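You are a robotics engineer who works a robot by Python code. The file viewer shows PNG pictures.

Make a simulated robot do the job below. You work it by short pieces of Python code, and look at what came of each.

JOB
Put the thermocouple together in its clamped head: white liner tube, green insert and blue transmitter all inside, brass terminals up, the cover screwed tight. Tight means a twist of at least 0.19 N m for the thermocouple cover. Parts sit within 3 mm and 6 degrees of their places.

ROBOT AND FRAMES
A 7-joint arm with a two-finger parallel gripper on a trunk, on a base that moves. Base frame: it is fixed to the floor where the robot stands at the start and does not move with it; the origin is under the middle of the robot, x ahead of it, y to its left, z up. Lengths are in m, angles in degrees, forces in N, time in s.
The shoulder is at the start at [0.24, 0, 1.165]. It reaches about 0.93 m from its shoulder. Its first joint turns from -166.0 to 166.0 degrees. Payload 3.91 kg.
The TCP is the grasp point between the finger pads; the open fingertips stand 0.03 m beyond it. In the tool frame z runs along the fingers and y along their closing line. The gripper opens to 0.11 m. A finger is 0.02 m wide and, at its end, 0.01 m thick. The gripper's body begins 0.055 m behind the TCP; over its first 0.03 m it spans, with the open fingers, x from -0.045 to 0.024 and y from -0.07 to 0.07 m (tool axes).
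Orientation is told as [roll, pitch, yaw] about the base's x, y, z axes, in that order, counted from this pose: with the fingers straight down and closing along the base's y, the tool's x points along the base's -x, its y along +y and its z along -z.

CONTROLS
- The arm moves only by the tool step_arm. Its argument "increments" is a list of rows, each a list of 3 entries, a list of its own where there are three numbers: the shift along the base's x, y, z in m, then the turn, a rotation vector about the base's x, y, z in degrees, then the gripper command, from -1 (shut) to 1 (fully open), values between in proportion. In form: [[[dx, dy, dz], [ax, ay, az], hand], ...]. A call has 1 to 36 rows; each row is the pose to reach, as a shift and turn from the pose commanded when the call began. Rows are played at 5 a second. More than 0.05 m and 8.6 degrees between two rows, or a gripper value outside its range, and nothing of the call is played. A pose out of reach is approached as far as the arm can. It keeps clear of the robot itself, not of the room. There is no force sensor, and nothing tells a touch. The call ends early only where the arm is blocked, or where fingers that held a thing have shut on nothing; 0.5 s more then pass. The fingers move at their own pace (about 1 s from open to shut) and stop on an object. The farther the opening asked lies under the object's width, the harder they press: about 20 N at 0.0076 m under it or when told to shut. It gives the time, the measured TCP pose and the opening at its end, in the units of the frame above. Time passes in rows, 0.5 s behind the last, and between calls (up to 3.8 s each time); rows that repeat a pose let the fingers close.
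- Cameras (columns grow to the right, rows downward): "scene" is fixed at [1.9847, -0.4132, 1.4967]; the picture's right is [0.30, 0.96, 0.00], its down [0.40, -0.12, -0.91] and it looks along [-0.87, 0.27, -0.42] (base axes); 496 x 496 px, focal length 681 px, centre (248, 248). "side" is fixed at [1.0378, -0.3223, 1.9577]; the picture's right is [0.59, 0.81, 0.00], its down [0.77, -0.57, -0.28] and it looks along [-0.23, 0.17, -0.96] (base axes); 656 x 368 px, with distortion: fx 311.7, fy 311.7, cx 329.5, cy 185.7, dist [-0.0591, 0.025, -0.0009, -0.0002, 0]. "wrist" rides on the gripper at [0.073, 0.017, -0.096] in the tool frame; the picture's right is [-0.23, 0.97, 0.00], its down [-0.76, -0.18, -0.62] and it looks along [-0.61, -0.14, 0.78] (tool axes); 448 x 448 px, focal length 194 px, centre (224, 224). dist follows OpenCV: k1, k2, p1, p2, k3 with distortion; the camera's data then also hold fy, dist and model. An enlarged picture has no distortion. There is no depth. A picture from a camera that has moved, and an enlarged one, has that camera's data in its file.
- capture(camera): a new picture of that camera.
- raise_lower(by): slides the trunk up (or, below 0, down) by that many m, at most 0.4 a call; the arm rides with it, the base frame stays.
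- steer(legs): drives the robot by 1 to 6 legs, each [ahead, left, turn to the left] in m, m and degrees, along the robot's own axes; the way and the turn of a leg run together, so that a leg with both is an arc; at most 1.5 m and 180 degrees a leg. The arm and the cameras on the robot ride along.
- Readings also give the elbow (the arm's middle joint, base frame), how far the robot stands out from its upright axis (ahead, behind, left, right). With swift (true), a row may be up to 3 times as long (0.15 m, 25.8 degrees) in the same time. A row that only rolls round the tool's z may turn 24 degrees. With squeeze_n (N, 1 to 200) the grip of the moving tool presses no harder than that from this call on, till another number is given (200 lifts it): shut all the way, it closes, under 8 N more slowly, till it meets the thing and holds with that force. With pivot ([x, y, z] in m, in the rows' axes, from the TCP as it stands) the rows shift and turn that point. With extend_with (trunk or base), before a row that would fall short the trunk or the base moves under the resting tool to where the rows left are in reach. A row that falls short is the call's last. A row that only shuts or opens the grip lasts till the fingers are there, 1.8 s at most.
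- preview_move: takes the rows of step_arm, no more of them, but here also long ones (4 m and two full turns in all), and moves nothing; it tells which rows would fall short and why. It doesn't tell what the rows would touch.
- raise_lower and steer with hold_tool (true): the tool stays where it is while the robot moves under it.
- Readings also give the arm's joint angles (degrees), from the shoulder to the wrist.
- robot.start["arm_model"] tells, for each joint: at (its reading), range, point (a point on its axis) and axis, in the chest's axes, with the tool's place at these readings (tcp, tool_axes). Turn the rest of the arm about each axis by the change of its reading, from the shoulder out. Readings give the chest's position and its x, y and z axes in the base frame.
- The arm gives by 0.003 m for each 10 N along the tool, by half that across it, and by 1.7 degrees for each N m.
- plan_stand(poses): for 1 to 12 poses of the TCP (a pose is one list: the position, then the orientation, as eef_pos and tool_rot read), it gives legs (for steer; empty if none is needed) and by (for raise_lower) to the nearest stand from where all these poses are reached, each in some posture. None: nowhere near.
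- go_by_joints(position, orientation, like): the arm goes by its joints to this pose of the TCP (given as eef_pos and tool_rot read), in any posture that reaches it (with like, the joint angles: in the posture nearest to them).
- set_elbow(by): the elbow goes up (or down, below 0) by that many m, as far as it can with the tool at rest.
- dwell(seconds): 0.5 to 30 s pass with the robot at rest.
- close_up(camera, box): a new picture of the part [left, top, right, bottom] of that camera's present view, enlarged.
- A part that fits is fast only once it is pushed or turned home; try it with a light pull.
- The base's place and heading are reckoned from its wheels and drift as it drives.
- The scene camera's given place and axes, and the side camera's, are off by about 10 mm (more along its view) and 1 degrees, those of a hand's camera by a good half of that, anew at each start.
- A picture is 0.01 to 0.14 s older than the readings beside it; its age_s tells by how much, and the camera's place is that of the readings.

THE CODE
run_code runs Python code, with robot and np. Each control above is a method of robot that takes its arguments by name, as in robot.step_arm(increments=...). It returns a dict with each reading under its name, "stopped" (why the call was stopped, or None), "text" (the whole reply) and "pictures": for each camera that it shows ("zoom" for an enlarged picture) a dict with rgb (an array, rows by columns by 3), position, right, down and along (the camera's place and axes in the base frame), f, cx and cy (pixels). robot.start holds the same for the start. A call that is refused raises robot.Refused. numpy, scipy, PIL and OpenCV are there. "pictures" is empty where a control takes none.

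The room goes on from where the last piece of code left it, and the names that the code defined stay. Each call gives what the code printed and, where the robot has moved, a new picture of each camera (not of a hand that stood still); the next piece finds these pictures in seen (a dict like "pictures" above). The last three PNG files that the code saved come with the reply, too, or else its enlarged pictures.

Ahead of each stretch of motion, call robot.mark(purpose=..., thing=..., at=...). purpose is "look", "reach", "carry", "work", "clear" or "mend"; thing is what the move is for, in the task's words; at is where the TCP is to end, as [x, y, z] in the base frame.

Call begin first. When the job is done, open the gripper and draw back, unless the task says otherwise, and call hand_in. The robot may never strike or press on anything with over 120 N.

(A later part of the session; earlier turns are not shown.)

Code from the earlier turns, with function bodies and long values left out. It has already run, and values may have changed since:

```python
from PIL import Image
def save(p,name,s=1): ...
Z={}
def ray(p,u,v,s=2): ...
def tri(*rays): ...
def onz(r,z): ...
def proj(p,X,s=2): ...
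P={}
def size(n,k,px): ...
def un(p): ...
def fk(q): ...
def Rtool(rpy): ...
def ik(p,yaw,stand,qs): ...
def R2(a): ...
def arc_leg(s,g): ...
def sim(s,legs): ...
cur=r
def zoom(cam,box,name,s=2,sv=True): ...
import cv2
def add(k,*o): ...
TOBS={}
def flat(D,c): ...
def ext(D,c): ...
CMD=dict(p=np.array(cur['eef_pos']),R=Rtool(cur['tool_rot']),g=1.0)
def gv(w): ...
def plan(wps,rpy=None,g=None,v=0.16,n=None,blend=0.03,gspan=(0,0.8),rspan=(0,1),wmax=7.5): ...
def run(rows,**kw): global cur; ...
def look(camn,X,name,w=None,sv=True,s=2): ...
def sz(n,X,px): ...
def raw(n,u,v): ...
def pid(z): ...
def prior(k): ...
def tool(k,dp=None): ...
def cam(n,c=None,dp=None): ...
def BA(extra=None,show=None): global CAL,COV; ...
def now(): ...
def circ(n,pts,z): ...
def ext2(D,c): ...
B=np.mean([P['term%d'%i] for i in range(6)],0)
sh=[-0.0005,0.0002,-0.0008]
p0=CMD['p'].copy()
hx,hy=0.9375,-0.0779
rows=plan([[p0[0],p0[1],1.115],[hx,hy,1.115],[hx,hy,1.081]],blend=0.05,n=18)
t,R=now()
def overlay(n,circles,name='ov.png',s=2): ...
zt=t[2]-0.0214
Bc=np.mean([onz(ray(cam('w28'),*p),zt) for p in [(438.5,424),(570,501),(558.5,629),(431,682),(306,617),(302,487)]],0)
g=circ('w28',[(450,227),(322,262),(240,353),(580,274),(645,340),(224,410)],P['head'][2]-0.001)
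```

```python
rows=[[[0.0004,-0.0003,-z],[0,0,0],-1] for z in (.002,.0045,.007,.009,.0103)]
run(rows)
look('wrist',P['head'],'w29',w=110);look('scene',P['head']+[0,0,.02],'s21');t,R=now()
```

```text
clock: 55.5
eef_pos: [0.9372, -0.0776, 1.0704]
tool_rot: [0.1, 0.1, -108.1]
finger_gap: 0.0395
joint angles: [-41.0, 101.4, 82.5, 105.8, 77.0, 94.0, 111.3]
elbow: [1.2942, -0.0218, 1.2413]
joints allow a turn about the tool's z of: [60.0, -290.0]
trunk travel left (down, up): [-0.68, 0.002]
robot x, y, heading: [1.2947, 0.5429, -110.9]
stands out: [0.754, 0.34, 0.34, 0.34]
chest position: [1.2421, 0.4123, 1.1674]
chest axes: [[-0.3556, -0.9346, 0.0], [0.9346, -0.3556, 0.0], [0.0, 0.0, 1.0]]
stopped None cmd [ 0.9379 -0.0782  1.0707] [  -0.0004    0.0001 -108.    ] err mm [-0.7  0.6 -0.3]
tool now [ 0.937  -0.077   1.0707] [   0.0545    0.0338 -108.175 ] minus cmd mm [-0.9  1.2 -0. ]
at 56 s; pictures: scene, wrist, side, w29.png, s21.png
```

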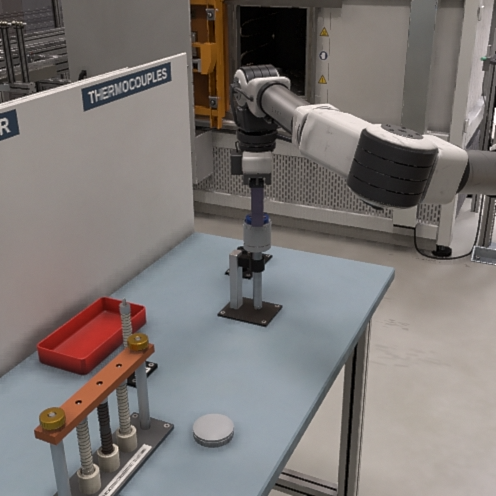

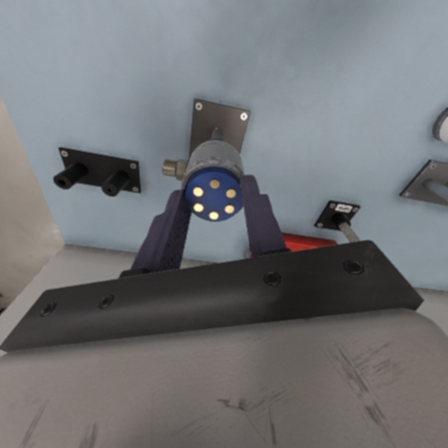

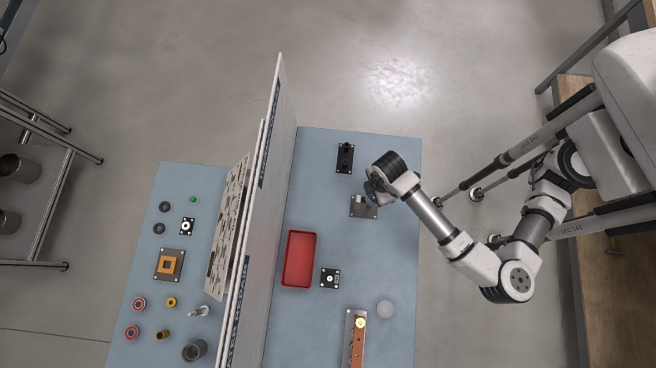

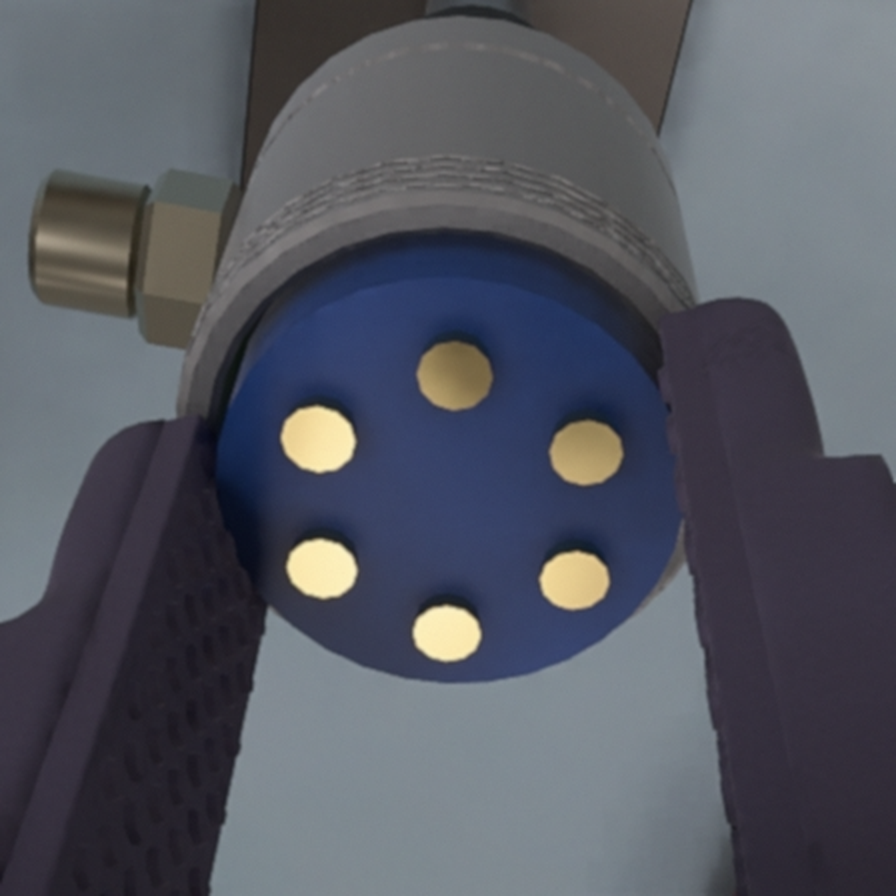

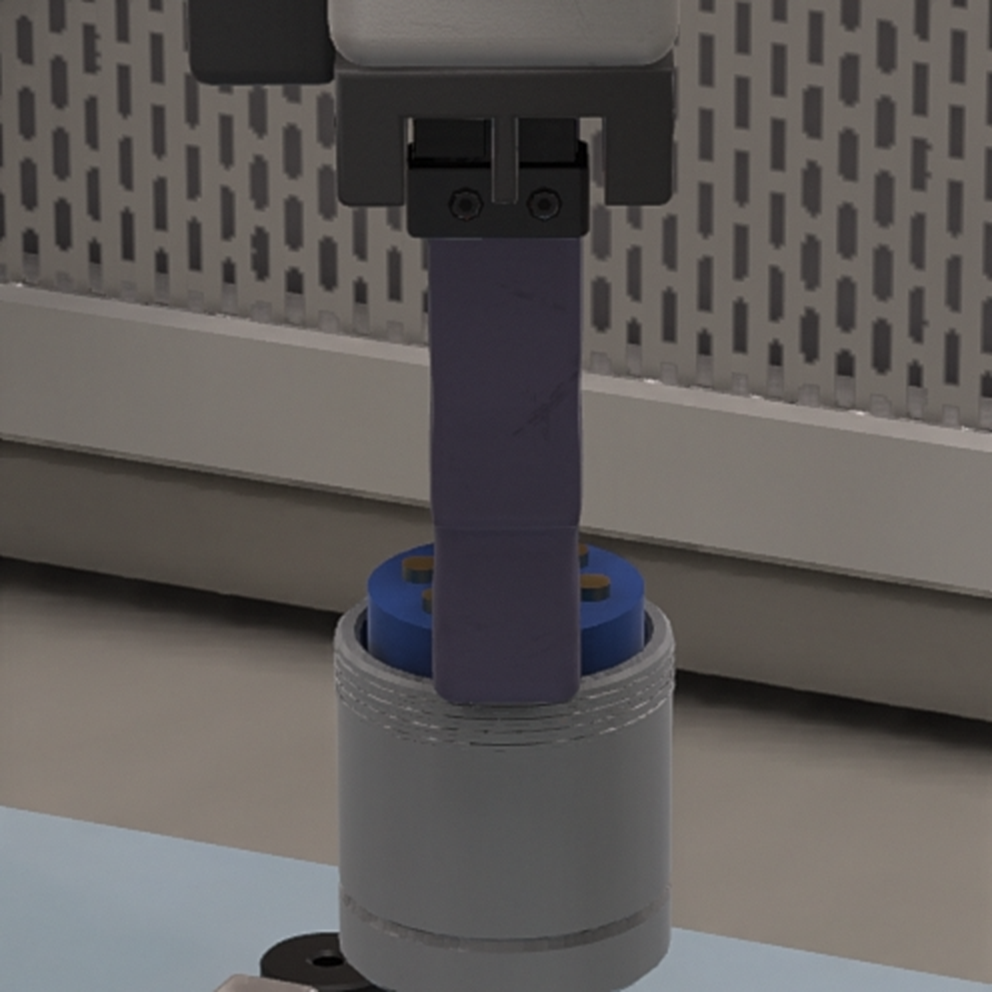

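```python
robot.mark(purpose='clear',thing='blue transmitter',at=(CMD['p']+[0,0,.01]).round(3).tolist())
run([[[0,0,0],[0,0,0],gv(0.055)]])
look('wrist',P['head'],'w30',w=110);look('scene',P['head']+[0,0,.02],'s22');t,R=now()
zoom('scene',[20,280,240,496],'s23')
```

```text
clock: 56.3
eef_pos: [0.9372, -0.0775, 1.0703]
tool_rot: [0.0, 0.1, -108.1]
finger_gap: 0.0554
joint angles: [-41.0, 101.4, 82.5, 105.8, 77.0, 94.0, 111.3]
elbow: [1.2942, -0.0218, 1.2413]
joints allow a turn about the tool's z of: [60.0, -290.0]
trunk travel left (down, up): [-0.68, 0.002]
robot x, y, heading: [1.2947, 0.543, -110.9]
stands out: [0.754, 0.34, 0.34, 0.34]
chest position: [1.2421, 0.4123, 1.1674]
chest axes: [[-0.3556, -0.9346, 0.0], [0.9346, -0.3556, 0.0], [0.0, 0.0, 1.0]]
stopped None cmd [ 0.9379 -0.0782  1.0707] [  -0.0004    0.0001 -108.    ] err mm [-0.7  0.7 -0.4]
tool now [ 0.937  -0.0769  1.0706] [  -0.014     0.0266 -108.1687] minus cmd mm [-0.9  1.3 -0.1]
at 56 s; pictures: scene, wrist, side, w30.png, s22.png, s23.png
```

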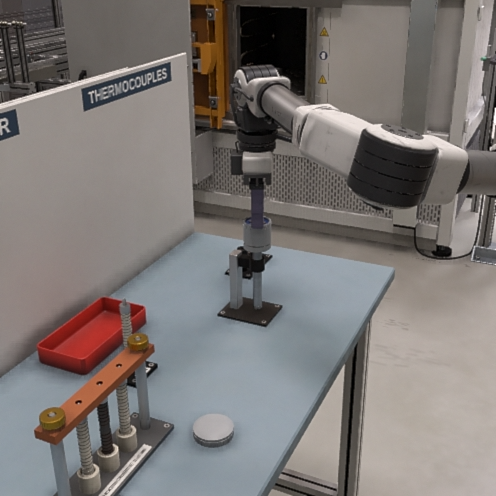

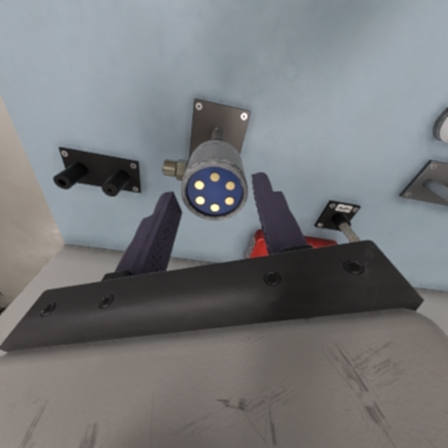

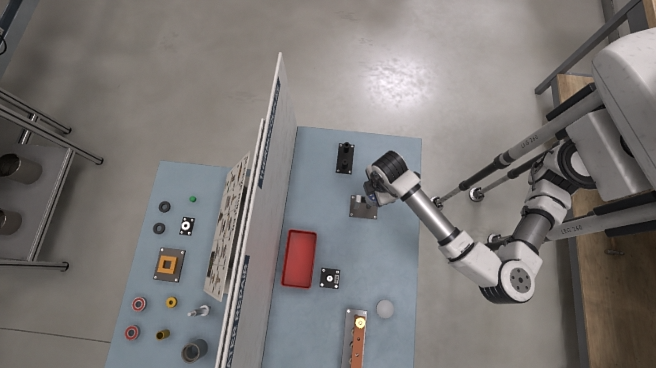

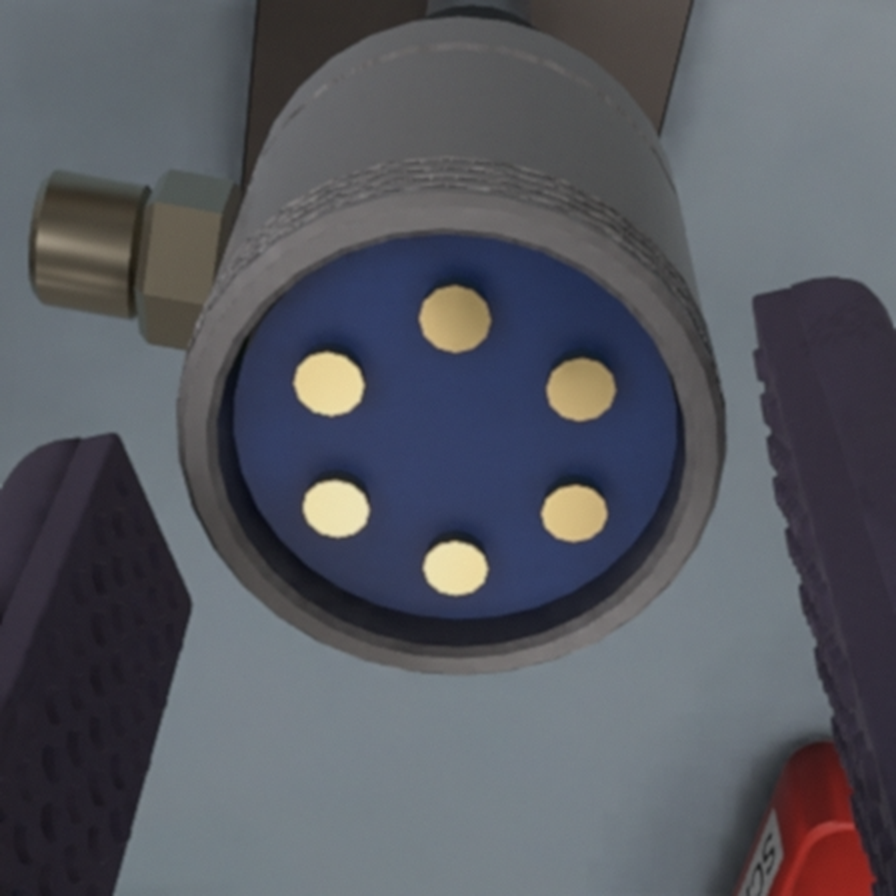

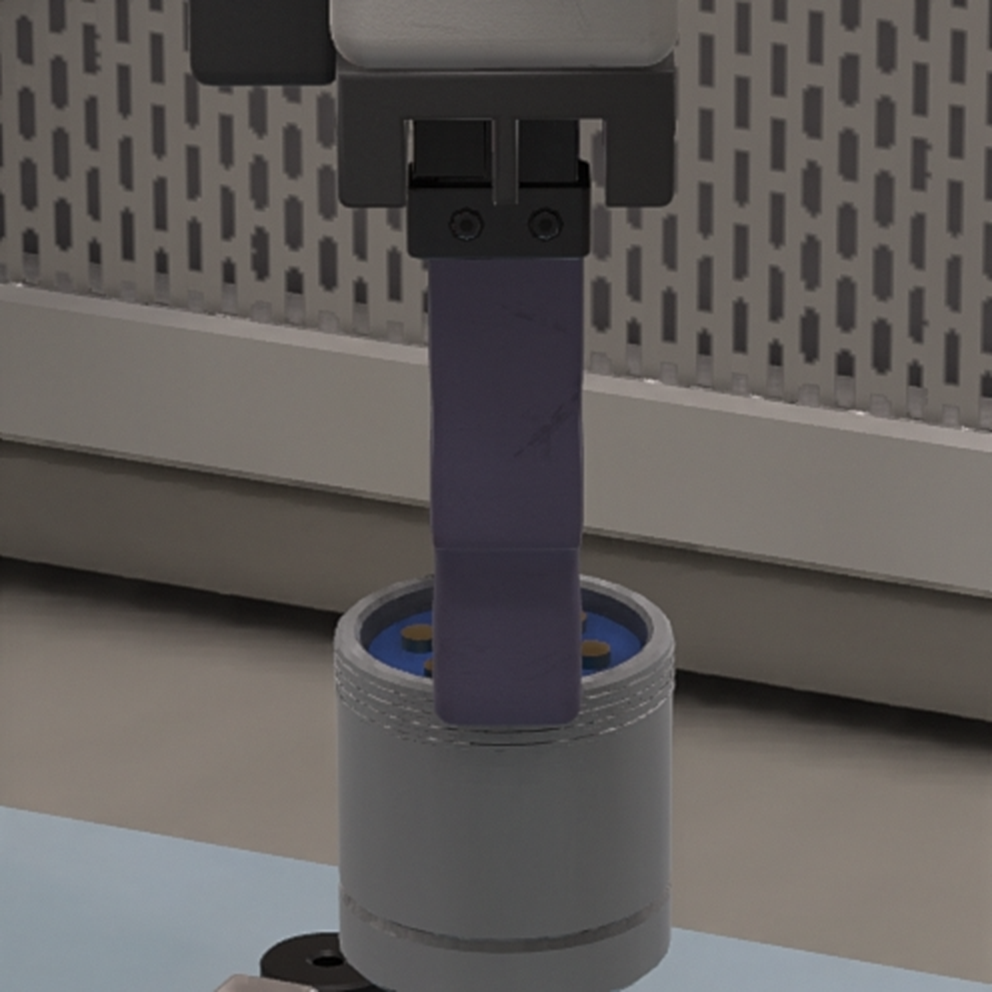

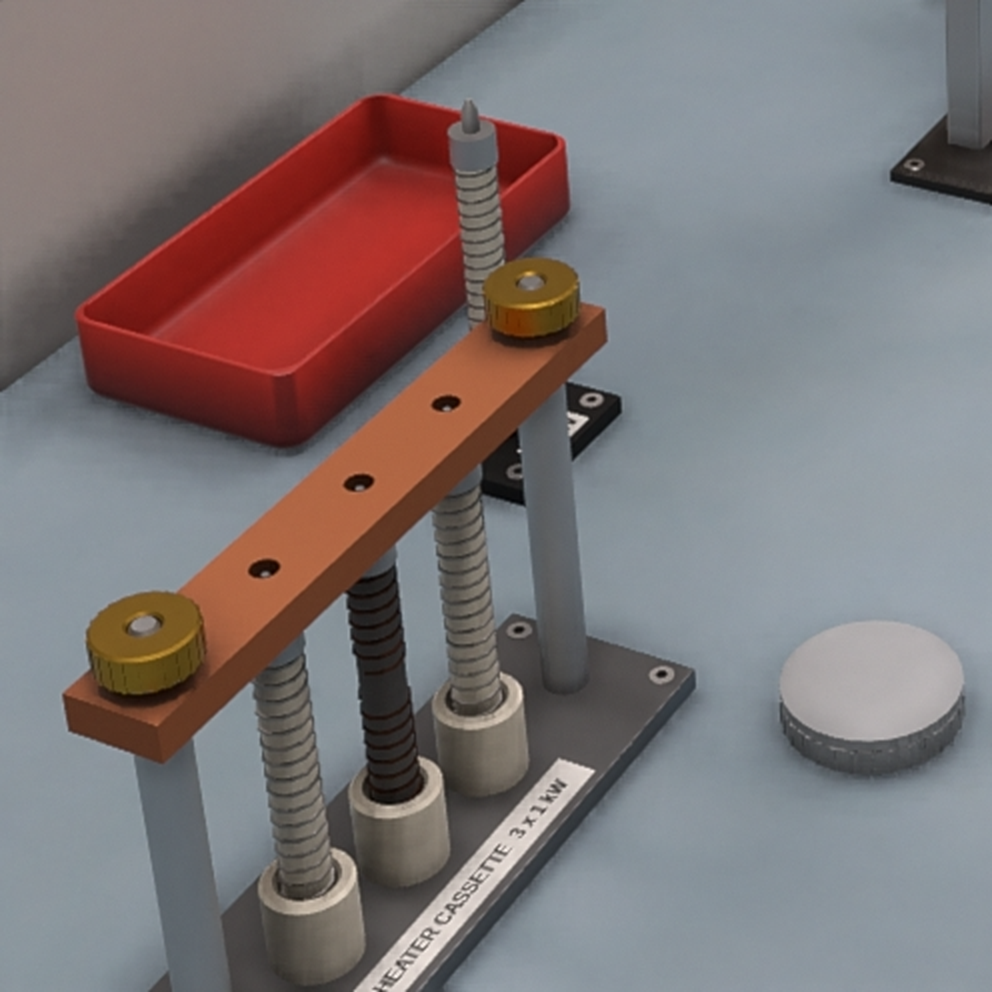

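```python
nut=tri(ray(cam('s23'),531,283),ray(cam('d3'),482,626));print('nut',nut,un(nut[0]))
c1=tri(ray(cam('s23'),606,310),ray(cam('d3'),541,551));print('bar corner',c1,un(c1[0]))
c2=onz(ray(cam('d3'),418,537),c1[0][2]);c3=onz(ray(cam('s23'),160,724),c1[0][2]);print(c2,c3,un(c3))
new=tri(ray(cam('s23'),470,100),ray(cam('d3'),122,98));print('new element',new,un(new[0]),un(P['cover']))
print('cover bottom',tri(ray(cam('s2'),482,711),(P['cover']+0.029*np.array([.975,-.22,0]),np.array([0,0,1.]))))
obst=np.array([c1[0][:2]+(c3[:2]-c1[0][:2])*s for s in np.linspace(0,1,60)]+[c1[0][:2]+(c2[:2]-c1[0][:2])*s for s in np.linspace(0,1,10)]+[new[0][:2]])-P['cover'][:2]
def boxd(q,x0,x1,y0,y1): return np.hypot(np.maximum(np.maximum(x0-q[:,0],q[:,0]-x1),0),np.maximum(np.maximum(y0-q[:,1],q[:,1]-y1),0)).min()
stand=np.array([1.2947,0.543,-110.9])
qc,e,el=ik([*P['cover'][:2],0.884],-90,stand,np.array(cur['joint angles']));print(qc,el)
for yaw in range(-120,181,15):
    q=obst@Rtool([0,0,yaw])[:2,:2]
    print(yaw,'body %.3f motor %.3f camera %.3f ring %.3f'%(boxd(q,-.024,.024,-.07,.07),boxd(q,-.045,0,-.02,.02),boxd(q,.03,.11,0,.042),np.linalg.norm(q,axis=1).min()-.04))
```

```text
nut (array([ 1.2053, -0.3352,  1.0055]), [6.867736944497596e-05, 6.867736944496913e-05]) [0.6919 0.2951]
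bar corner (array([ 1.2029, -0.3131,  0.9901]), [0.00012785341086867855, 0.0001278534108686566]) [0.6751 0.3098]
[ 1.1824 -0.3356  0.9901] [ 1.3554 -0.4531  0.9901] [0.8822 0.3097]
new element (array([ 1.0551, -0.3334,  0.989 ]), [7.745177792512577e-05, 7.745177792513322e-05]) [0.58   0.1949] [0.658  0.3877]
cover bottom (array([ 1.2709, -0.2515,  0.8496]), [0.0011124570378282987, 0.001112457037828415])
[-67.7921  88.7695  99.7732  87.5165  90.8166  80.1825 139.195 ] [1.448  0.0475 1.1509]
-120 body 0.056 motor 0.035 camera 0.110 ring 0.040
-105 body 0.053 motor 0.032 camera 0.109 ring 0.040
-90 body 0.045 motor 0.031 camera 0.107 ring 0.040
-75 body 0.032 motor 0.037 camera 0.103 ring 0.040
-60 body 0.016 motor 0.045 camera 0.098 ring 0.040
-45 body 0.007 motor 0.056 camera 0.092 ring 0.040
-30 body 0.010 motor 0.060 camera 0.085 ring 0.040
-15 body 0.007 motor 0.061 camera 0.078 ring 0.040
0 body 0.010 motor 0.063 camera 0.069 ring 0.040
15 body 0.020 motor 0.067 camera 0.056 ring 0.040
30 body 0.034 motor 0.072 camera 0.040 ring 0.040
45 body 0.051 motor 0.077 camera 0.020 ring 0.040
60 body 0.056 motor 0.080 camera 0.000 ring 0.040
75 body 0.053 motor 0.077 camera 0.000 ring 0.040
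90 body 0.045 motor 0.072 camera 0.000 ring 0.040
105 body 0.032 motor 0.067 camera 0.000 ring 0.040
120 body 0.016 motor 0.063 camera 0.005 ring 0.040
135 body 0.007 motor 0.061 camera 0.031 ring 0.040
150 body 0.010 motor 0.060 camera 0.043 ring 0.040
165 body 0.007 motor 0.057 camera 0.055 ring 0.040
180 body 0.010 motor 0.049 camera 0.067 ring 0.040
at 56 s; pictures: none, as the robot has not moved
```

```python
def trap(n,ramp=2):
    w=np.array([min(1,(i+1)/(ramp+1),(n-i)/(ramp+1)) for i in range(n)]);return np.cumsum(w)/w.sum()
def with_yaw(rows,ang,i0,i1):
    s=np.r_[np.zeros(i0),trap(i1-i0),np.ones(len(rows)-i1)]*ang
    assert np.abs(np.diff(np.r_[0,s])).max()<8.55,np.abs(np.diff(s)).max()
    return [[r[0],[0,0,round(float(a),3)],r[2]] for r,a in zip(rows,s)]
HEADCMD=CMD['p'].copy();p0=CMD['p'].copy()
tg=np.r_[P['cover'][:2]-[0.0005,0.0006],0.885]
rows=with_yaw(plan([p0+[0,0,0.018],[tg[0],tg[1],p0[2]+0.005],tg],g=gv(0.08),blend=0.07,n=28,gspan=(0,0.5)),140,0,19)
print([np.round(p0+r[0],3).tolist()+[r[1][2]] for r in rows[13:21]])
pv=robot.preview_move(increments=rows)['text'];print(pv)
assert 'every row' in pv
robot.mark(purpose='reach',thing='thermocouple cover',at=tg.round(3).tolist())
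run(rows)
look('wrist',P['cover'],'w31',w=150);look('scene',P['cover']+[0,0,.015],'s24');look('side',P['head'],'d24');t,R=now()
```

```text
[[1.156, -0.198, 1.079, 107.059], [1.181, -0.211, 1.078, 115.294], [1.205, -0.224, 1.074, 123.529], [1.226, -0.236, 1.06, 131.765], [1.238, -0.242, 1.038, 137.255], [1.242, -0.245, 1.013, 140.0], [1.242, -0.245, 0.99, 140.0], [1.242, -0.245, 0.967, 140.0]]
every row is in reach
clock: 62.2
eef_pos: [1.2423, -0.2452, 0.8846]
tool_rot: [0.1, 0.0, 32.0]
finger_gap: 0.0796
joint angles: [-66.6, 93.6, 105.2, 86.9, 85.3, 75.2, 18.0]
elbow: [1.4407, 0.044, 1.1794]
joints allow a turn about the tool's z of: [150.0, -190.0]
trunk travel left (down, up): [-0.68, 0.002]
robot x, y, heading: [1.2947, 0.543, -110.9]
stands out: [0.826, 0.34, 0.383, 0.34]
chest position: [1.2421, 0.4122, 1.1674]
chest axes: [[-0.3556, -0.9346, -0.0001], [0.9346, -0.3556, 0.0], [0.0, -0.0001, 1.0]]
stopped None cmd [ 1.2424 -0.2447  0.885 ] [-0.0004  0.0001 32.    ] err mm [-0.1 -0.5 -0.4]
tool now [ 1.2418 -0.2449  0.8851] [ 0.1665 -0.0099 31.9775] minus cmd mm [-0.7 -0.2  0.1]
at 62 s; pictures: scene, wrist, side, w31.png, s24.png, d24.png
```

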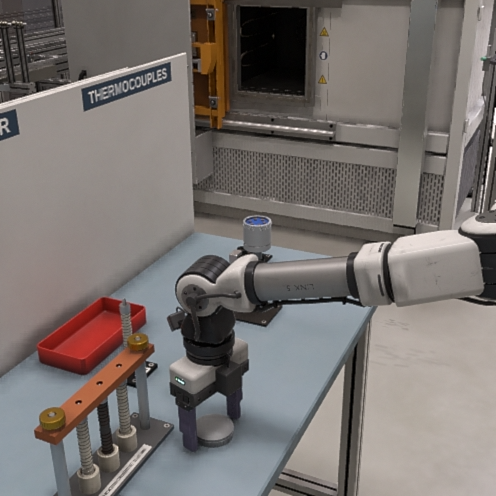

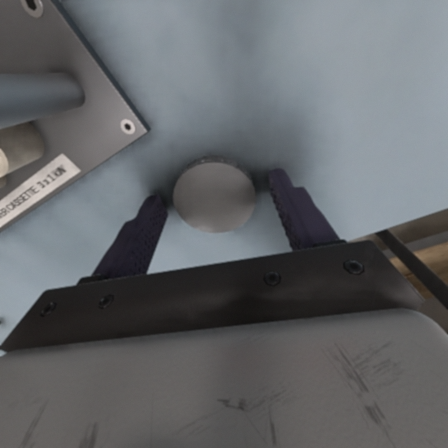

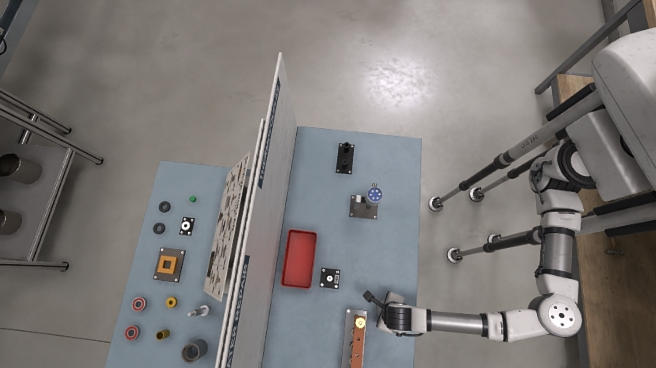

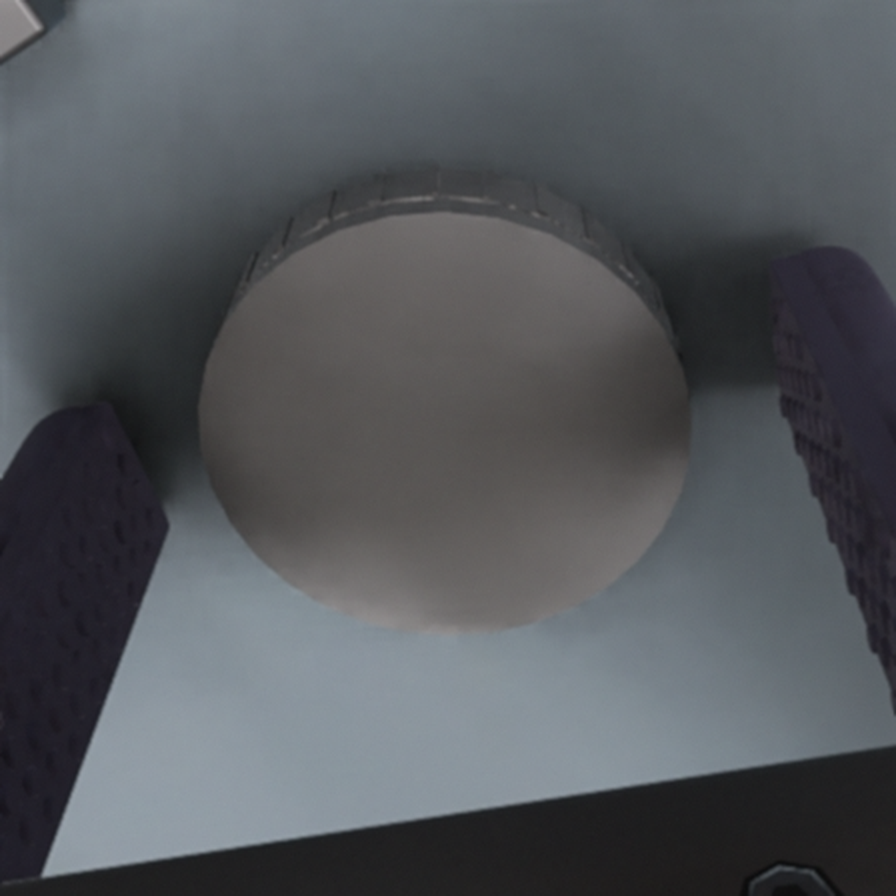

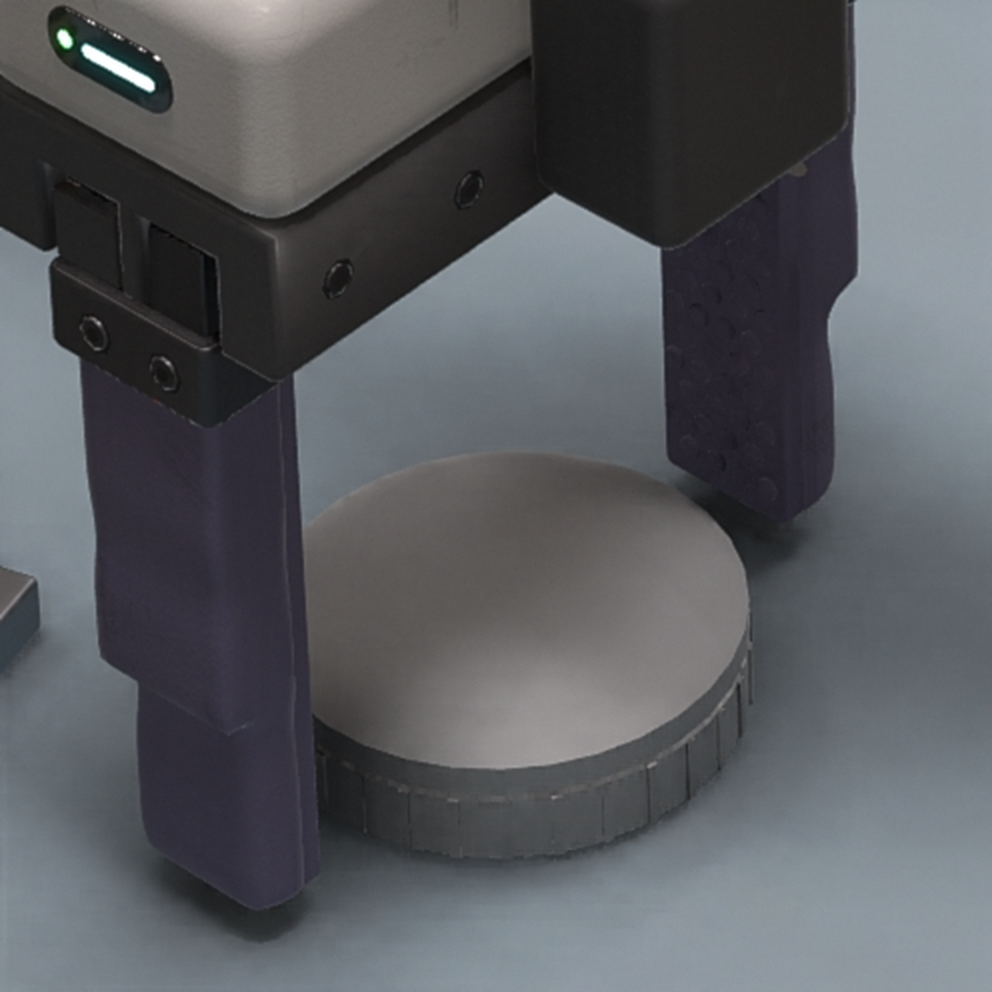

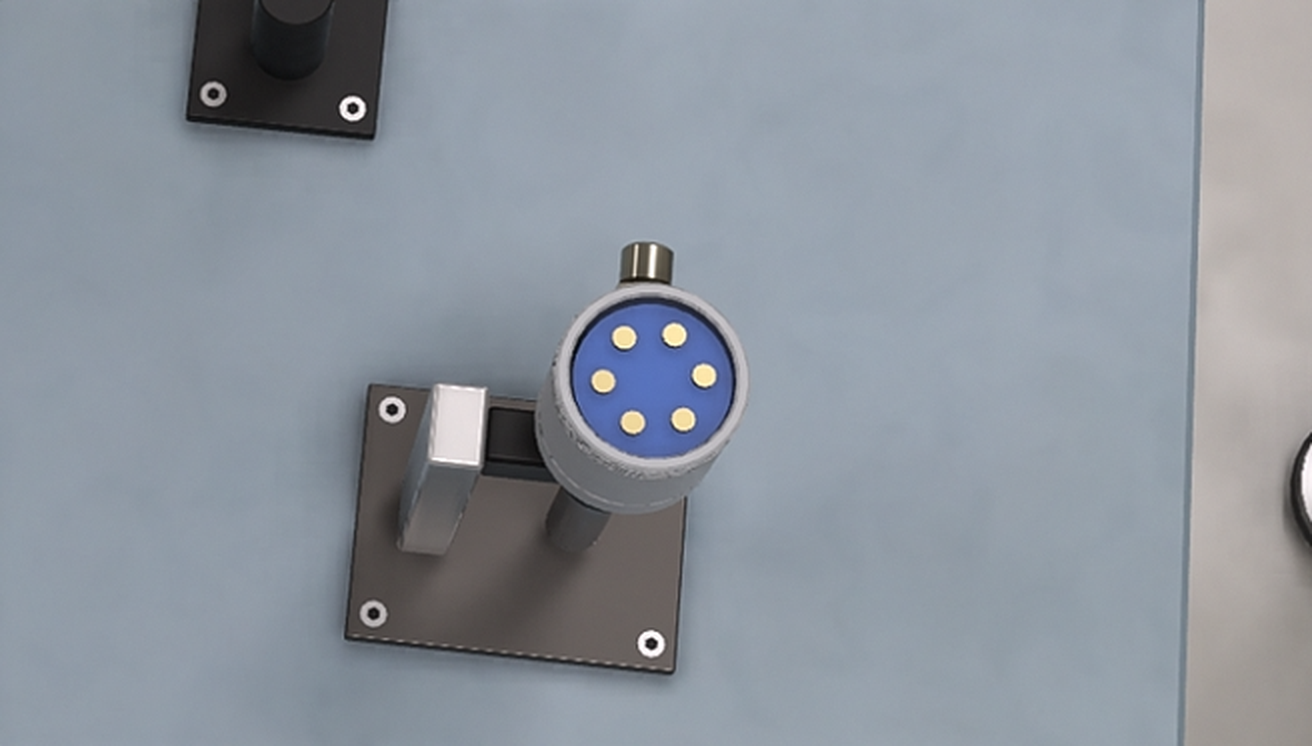

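```python
g=circ('w31',[(199,415),(691,428),(440,212),(455,632),(270,270),(620,280),(280,577),(610,588)],P['cover'][2]);print(g);add('cover',('w31',*g[2],2))
TOBS['fRn'].append(('s24',667,460,2));TOBS['fRf'].append(('s24',785,524,2));TOBS['fLf'].append(('s24',319,877,2));TOBS['fLf'].append(('w31',169,525,2))
BA(ext2,show=['head','cover']);t,R=now()
print('cover in tool',R.T@(P['cover']-t),(P['cover']-t))
look('scene',P['head'],'s25')
```

```text
(array([ 1.2432, -0.244 ,  0.8635]), np.float64(0.058147180390342036), array([446.7671, 451.0264]), np.float64(0.00025418923977576667))
head [ 0.9373 -0.0772  1.0396] [0.3 0.3 0.5]
cover [ 1.2428 -0.2441  0.8638] [0.5 0.5 0.6]
cal [-0.001  -0.0017 -0.0014  0.0025  0.0006  0.0083  0.0011  0.0016  0.0025
 -0.0003 -0.0014 -0.003   0.0062  0.0014  0.0014 -0.0012  0.0064  0.0009
  0.015  -0.0109 -0.0013] cost 32.09376819297129
[('green', 's14', [-0.7, -3.1]), ('ltop', 's11', [-0.1, -8.9])]
tool now [ 1.2418 -0.2449  0.8849] [ 0.1769 -0.0102 31.9851] minus cmd mm [-0.6 -0.2 -0.1]
cover in tool [-0.0013  0.0001  0.021 ] [ 0.001   0.0008 -0.021 ]
at 62 s; pictures: s25.png
```

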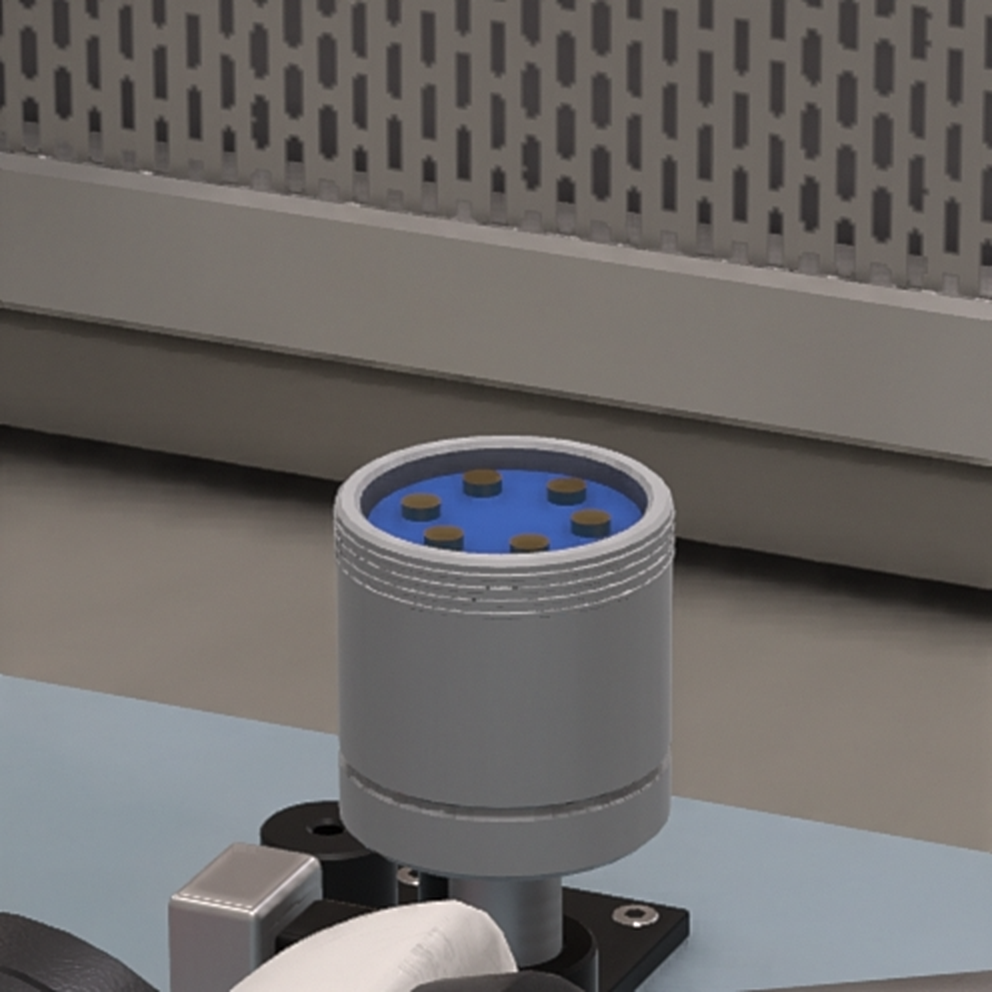

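```python
T=np.array([tri(ray(cam('d24'),*a),ray(cam('s25'),*b))[0] for a,b in zip([(704,375),(683,419),(633,422),(603,381),(624,337),(674,334)],[(591,518),(530,542),(443,534),(421,501),(482,477),(566,486)])])
print('terminals rel. to rim centre mm',((T.mean(0)-P['head'])*1000).round(1),((T[:,2]-P['head'][2])*1000).round(1))
sh=[0.001,0.0008,-0.0022]
run([[sh,[0,0,0],gv(0.07)],[sh,[0,0,0],-1]],squeeze_n=20)
assert 0.053<cur['finger_gap']<0.061
look('wrist',P['cover'],'w32',w=150,sv=False);look('scene',P['cover']+[0,0,.015],'s26',sv=False);t,R=now();print('cover in tool',R.T@(P['cover']-t))
p0=CMD['p'].copy();hx,hy=0.9378,-0.0780
rows=with_yaw(plan([[p0[0],p0[1],1.10],[hx,hy,1.105],[hx,hy,1.078]],blend=0.07,n=29),138,9,28)
print([np.round(p0+r[0],3).tolist()+[r[1][2]] for r in rows[8:12]])
pv=robot.preview_move(increments=rows)['text'];print(pv)
assert 'every row' in pv
robot.mark(purpose='carry',thing='thermocouple cover',at=[0.937,-0.077,1.066])
run(rows)
look('wrist',P['head'],'w33',w=150);look('scene',P['head']+[0,0,.01],'s27');look('side',P['head'],'d27');t,R=now()
```

```text
terminals rel. to rim centre mm [ 0.1 -0.  -1.7] [-1.8 -1.8 -1.7 -1.7 -1.6 -1.8]
clock: 63.3
eef_pos: [1.2423, -0.243, 0.8822]
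tool_rot: [0.0, -0.1, 32.0]
finger_gap: 0.0566
joint angles: [-66.8, 93.5, 105.4, 87.3, 85.6, 74.9, 17.8]
elbow: [1.4441, 0.0437, 1.1802]
joints allow a turn about the tool's z of: [150.0, -190.0]
trunk travel left (down, up): [-0.68, 0.002]
robot x, y, heading: [1.2947, 0.543, -110.9]
stands out: [0.824, 0.34, 0.384, 0.34]
chest position: [1.2421, 0.4123, 1.1674]
chest axes: [[-0.3556, -0.9346, 0.0], [0.9346, -0.3556, 0.0], [0.0, 0.0, 1.0]]
stopped None cmd [ 1.2434 -0.2439  0.8828] [-0.0004  0.0001 32.    ] err mm [-1.1  0.9 -0.6]
tool now [ 1.2422 -0.243   0.8826] [ 0.0307 -0.0947 31.9686] minus cmd mm [-1.2  0.8 -0.2]
cover in tool [ 0.     -0.0012  0.0187]
[[1.243, -0.244, 1.011, 0.0], [1.243, -0.244, 1.037, 2.706], [1.239, -0.241, 1.063, 8.118], [1.225, -0.234, 1.086, 16.235]]
every row is in reach
clock: 69.6
eef_pos: [0.9377, -0.0783, 1.0769]
tool_rot: [0.0, -0.1, 170.0]
finger_gap: 0.0568
joint angles: [-41.8, 110.4, 88.1, 105.4, 69.9, 86.2, -164.0]
elbow: [1.2943, -0.0066, 1.2905]
joints allow a turn about the tool's z of: [340.0, -10.0]
trunk travel left (down, up): [-0.68, 0.002]
robot x, y, heading: [1.2947, 0.543, -110.9]
stands out: [0.766, 0.34, 0.34, 0.34]
chest position: [1.2408, 0.4119, 1.165]
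chest axes: [[-0.3556, -0.9346, 0.0], [0.9346, -0.3556, 0.0], [0.0, 0.0, 1.0]]
stopped None cmd [ 0.9378 -0.078   1.078 ] [ -0.0004   0.0001 170.    ] err mm [-0.1 -0.3 -1.1]
tool now [ 0.9378 -0.0785  1.077 ] [  0.0478  -0.1501 169.9484] minus cmd mm [-0.  -0.5 -1. ]
at 70 s; pictures: scene, wrist, side, w33.png, s27.png, d27.png
```

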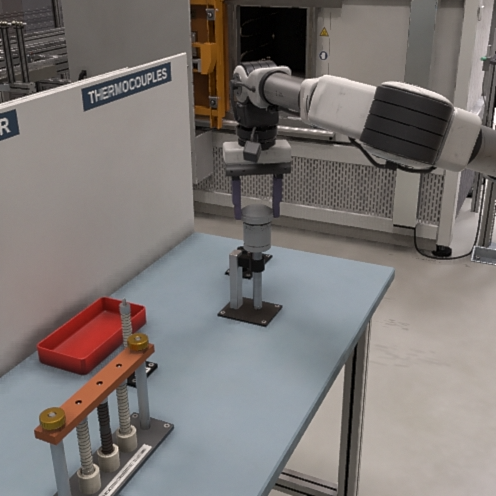

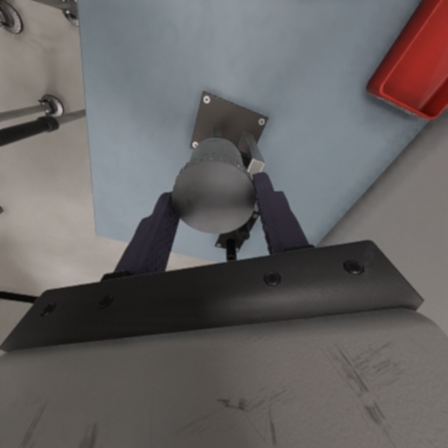

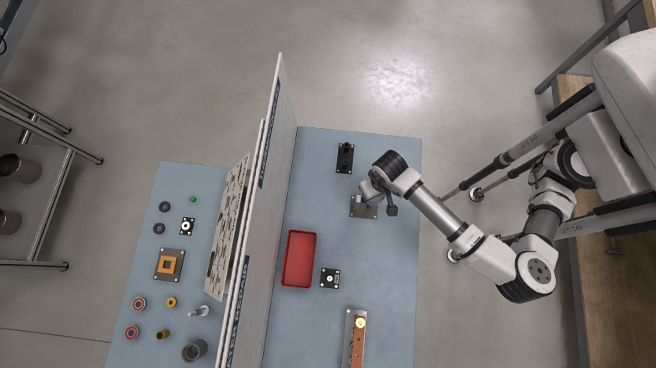

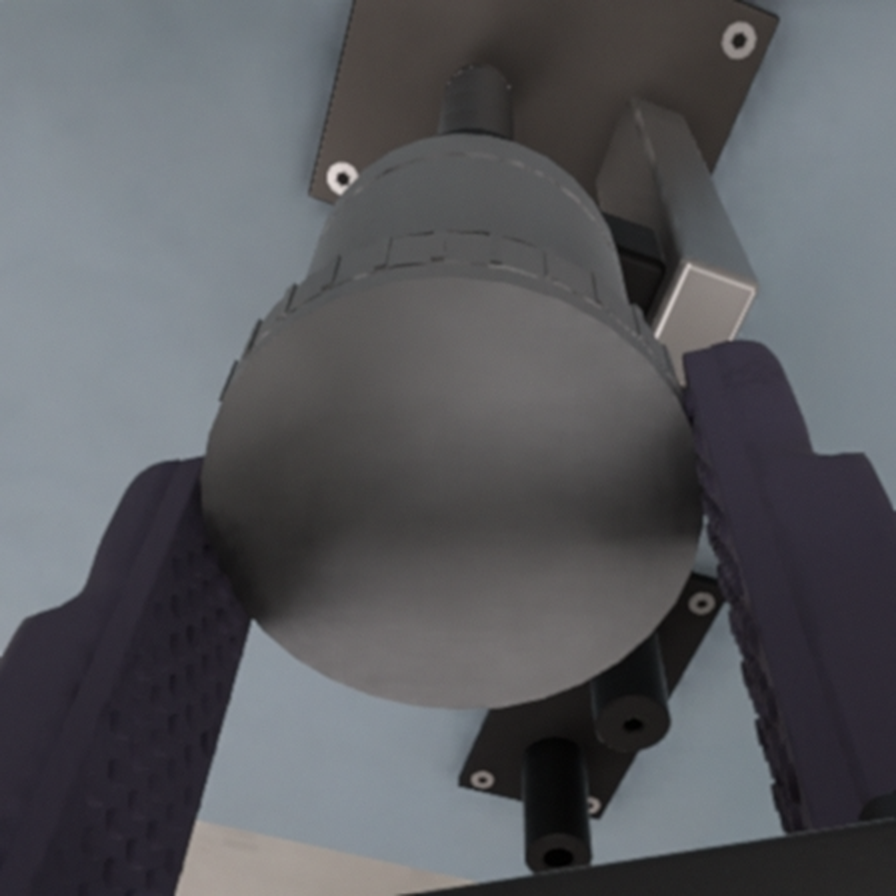

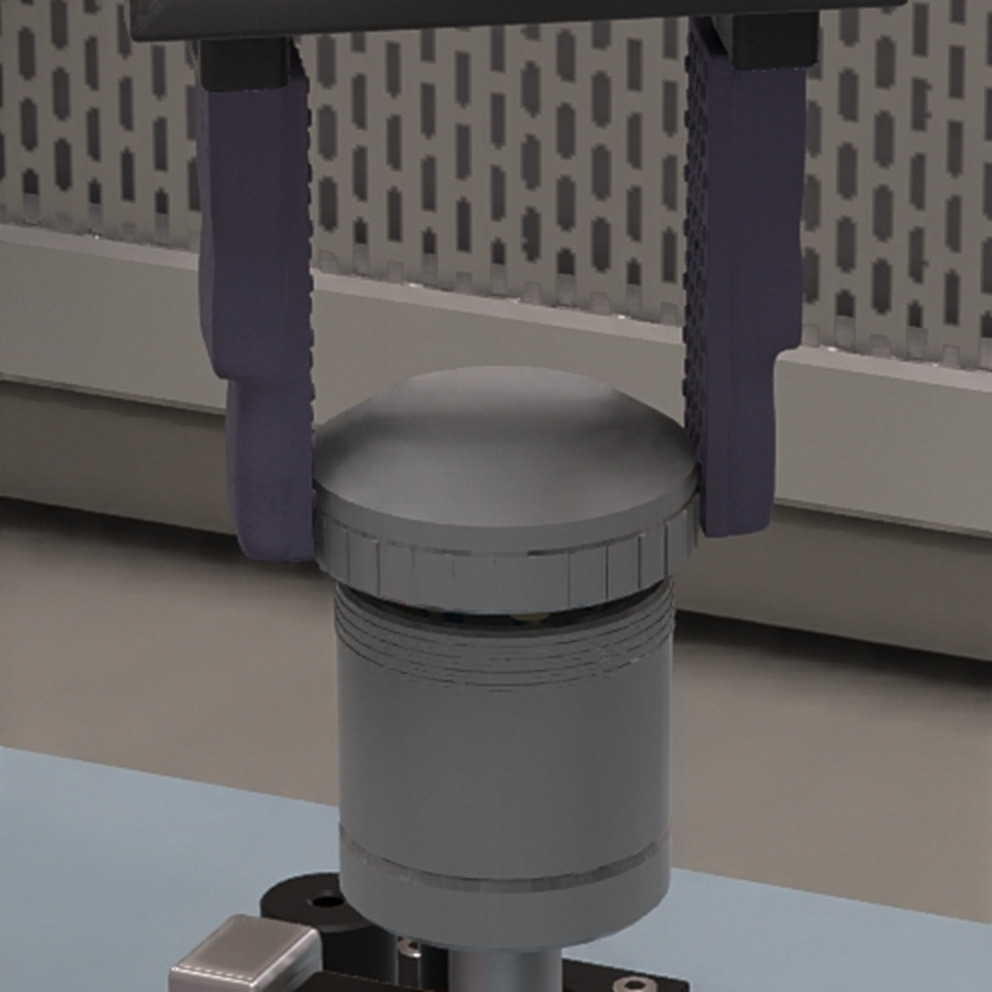

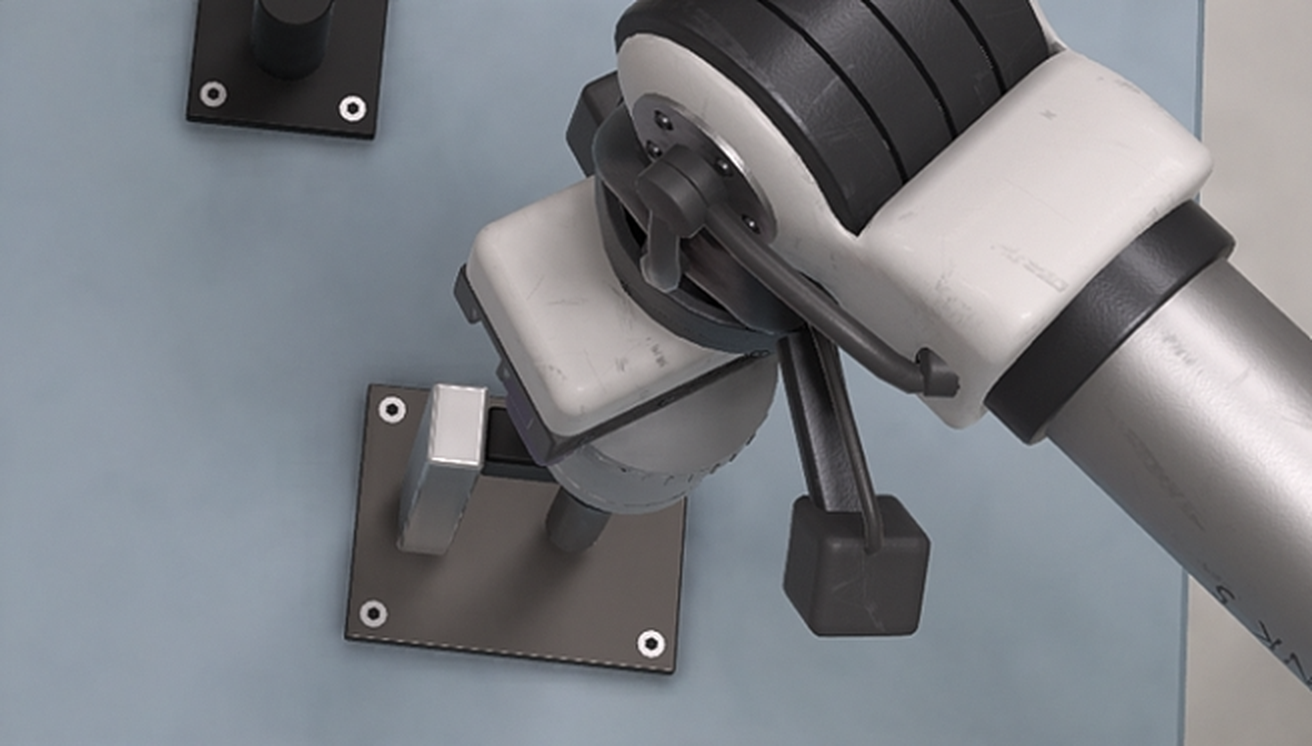

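```python
add('scrB',('w33',738.5,40));add('scrC',('w33',342.5,178));add('rackC',('w33',701.5,603));add('rackA',('w33',482,779));add('holdG',('w33',633,724));add('holdL',('w33',558,858))
zc=t[2]-0.0187
g=circ('w33',[(202,487),(703,510),(455,274),(470,708),(300,664),(640,648),(300,314),(620,328)],zc);print(g,R.T@(g[0]-t))
g2=circ('s27',[(315,464),(699,459),(505,527),(400,515),(620,511)],zc);print(g2)
add('ctop',('w33',*g[2],2),('s27',*g2[2],2))
TOBS['fLn'].append(('s27',705,537,2));TOBS['fRn'].append(('w33',684,355,2))
BA(ext2,show=['head','ctop']);t,R=now()
print('cover - head mm',(P['ctop']-P['head'])*1000,'in tool',R.T@(P['ctop']-t))
overlay('w33',[(P['ctop'],0.058,(255,0,0)),(P['head']-[0,0,.042],0.0503,(255,255,0))],'o1.png')
overlay('s27',[(P['ctop'],0.058,(255,0,0)),(P['ctop']-[0,0,.0138],0.058,(0,255,0)),(P['head']-[0,0,.042],0.0503,(255,255,0))],'o2.png')
overlay('d27',[(P['ctop'],0.058,(255,0,0)),(P['head']-[0,0,.042],0.0503,(255,255,0))],'o3.png')
```

```text
(array([ 0.9381, -0.0787,  1.0583]), np.float64(0.058436961596258746), array([455.0364, 521.4083]), np.float64(0.0003045193030965678)) [0.0004 0.0001 0.0187]
(array([ 0.9379, -0.0773,  1.0583]), np.float64(0.05664962205476255), array([505.321 , 453.9732]), np.float64(0.00022191035734206923))
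head [ 0.9373 -0.0773  1.0395] [0.3 0.3 0.5]
ctop [ 0.9374 -0.0777  1.058 ] [0.6 0.4 0.6]
cal [-0.0011 -0.0019 -0.0019  0.0022  0.0004  0.0086  0.0011  0.0015  0.0024
 -0.0008 -0.0016 -0.0031  0.006   0.0013  0.0014 -0.0017  0.007   0.001
  0.0147 -0.0107 -0.0012] cost 37.41305844679721
[('green', 's14', [-0.7, -3.0]), ('ltop', 's11', [-0.1, -8.6]), ('fLn', 'w11', [3.2, -0.5])]
tool now [ 0.9374 -0.0779  1.0772] [  0.0606  -0.2039 169.9202] minus cmd mm [-0.4  0.1 -0.8]
cover - head mm [ 0.1346 -0.4144 18.4955] in tool [ 0.0001 -0.0003  0.0192]
at 70 s; pictures: o1.png, o2.png, o3.png
```

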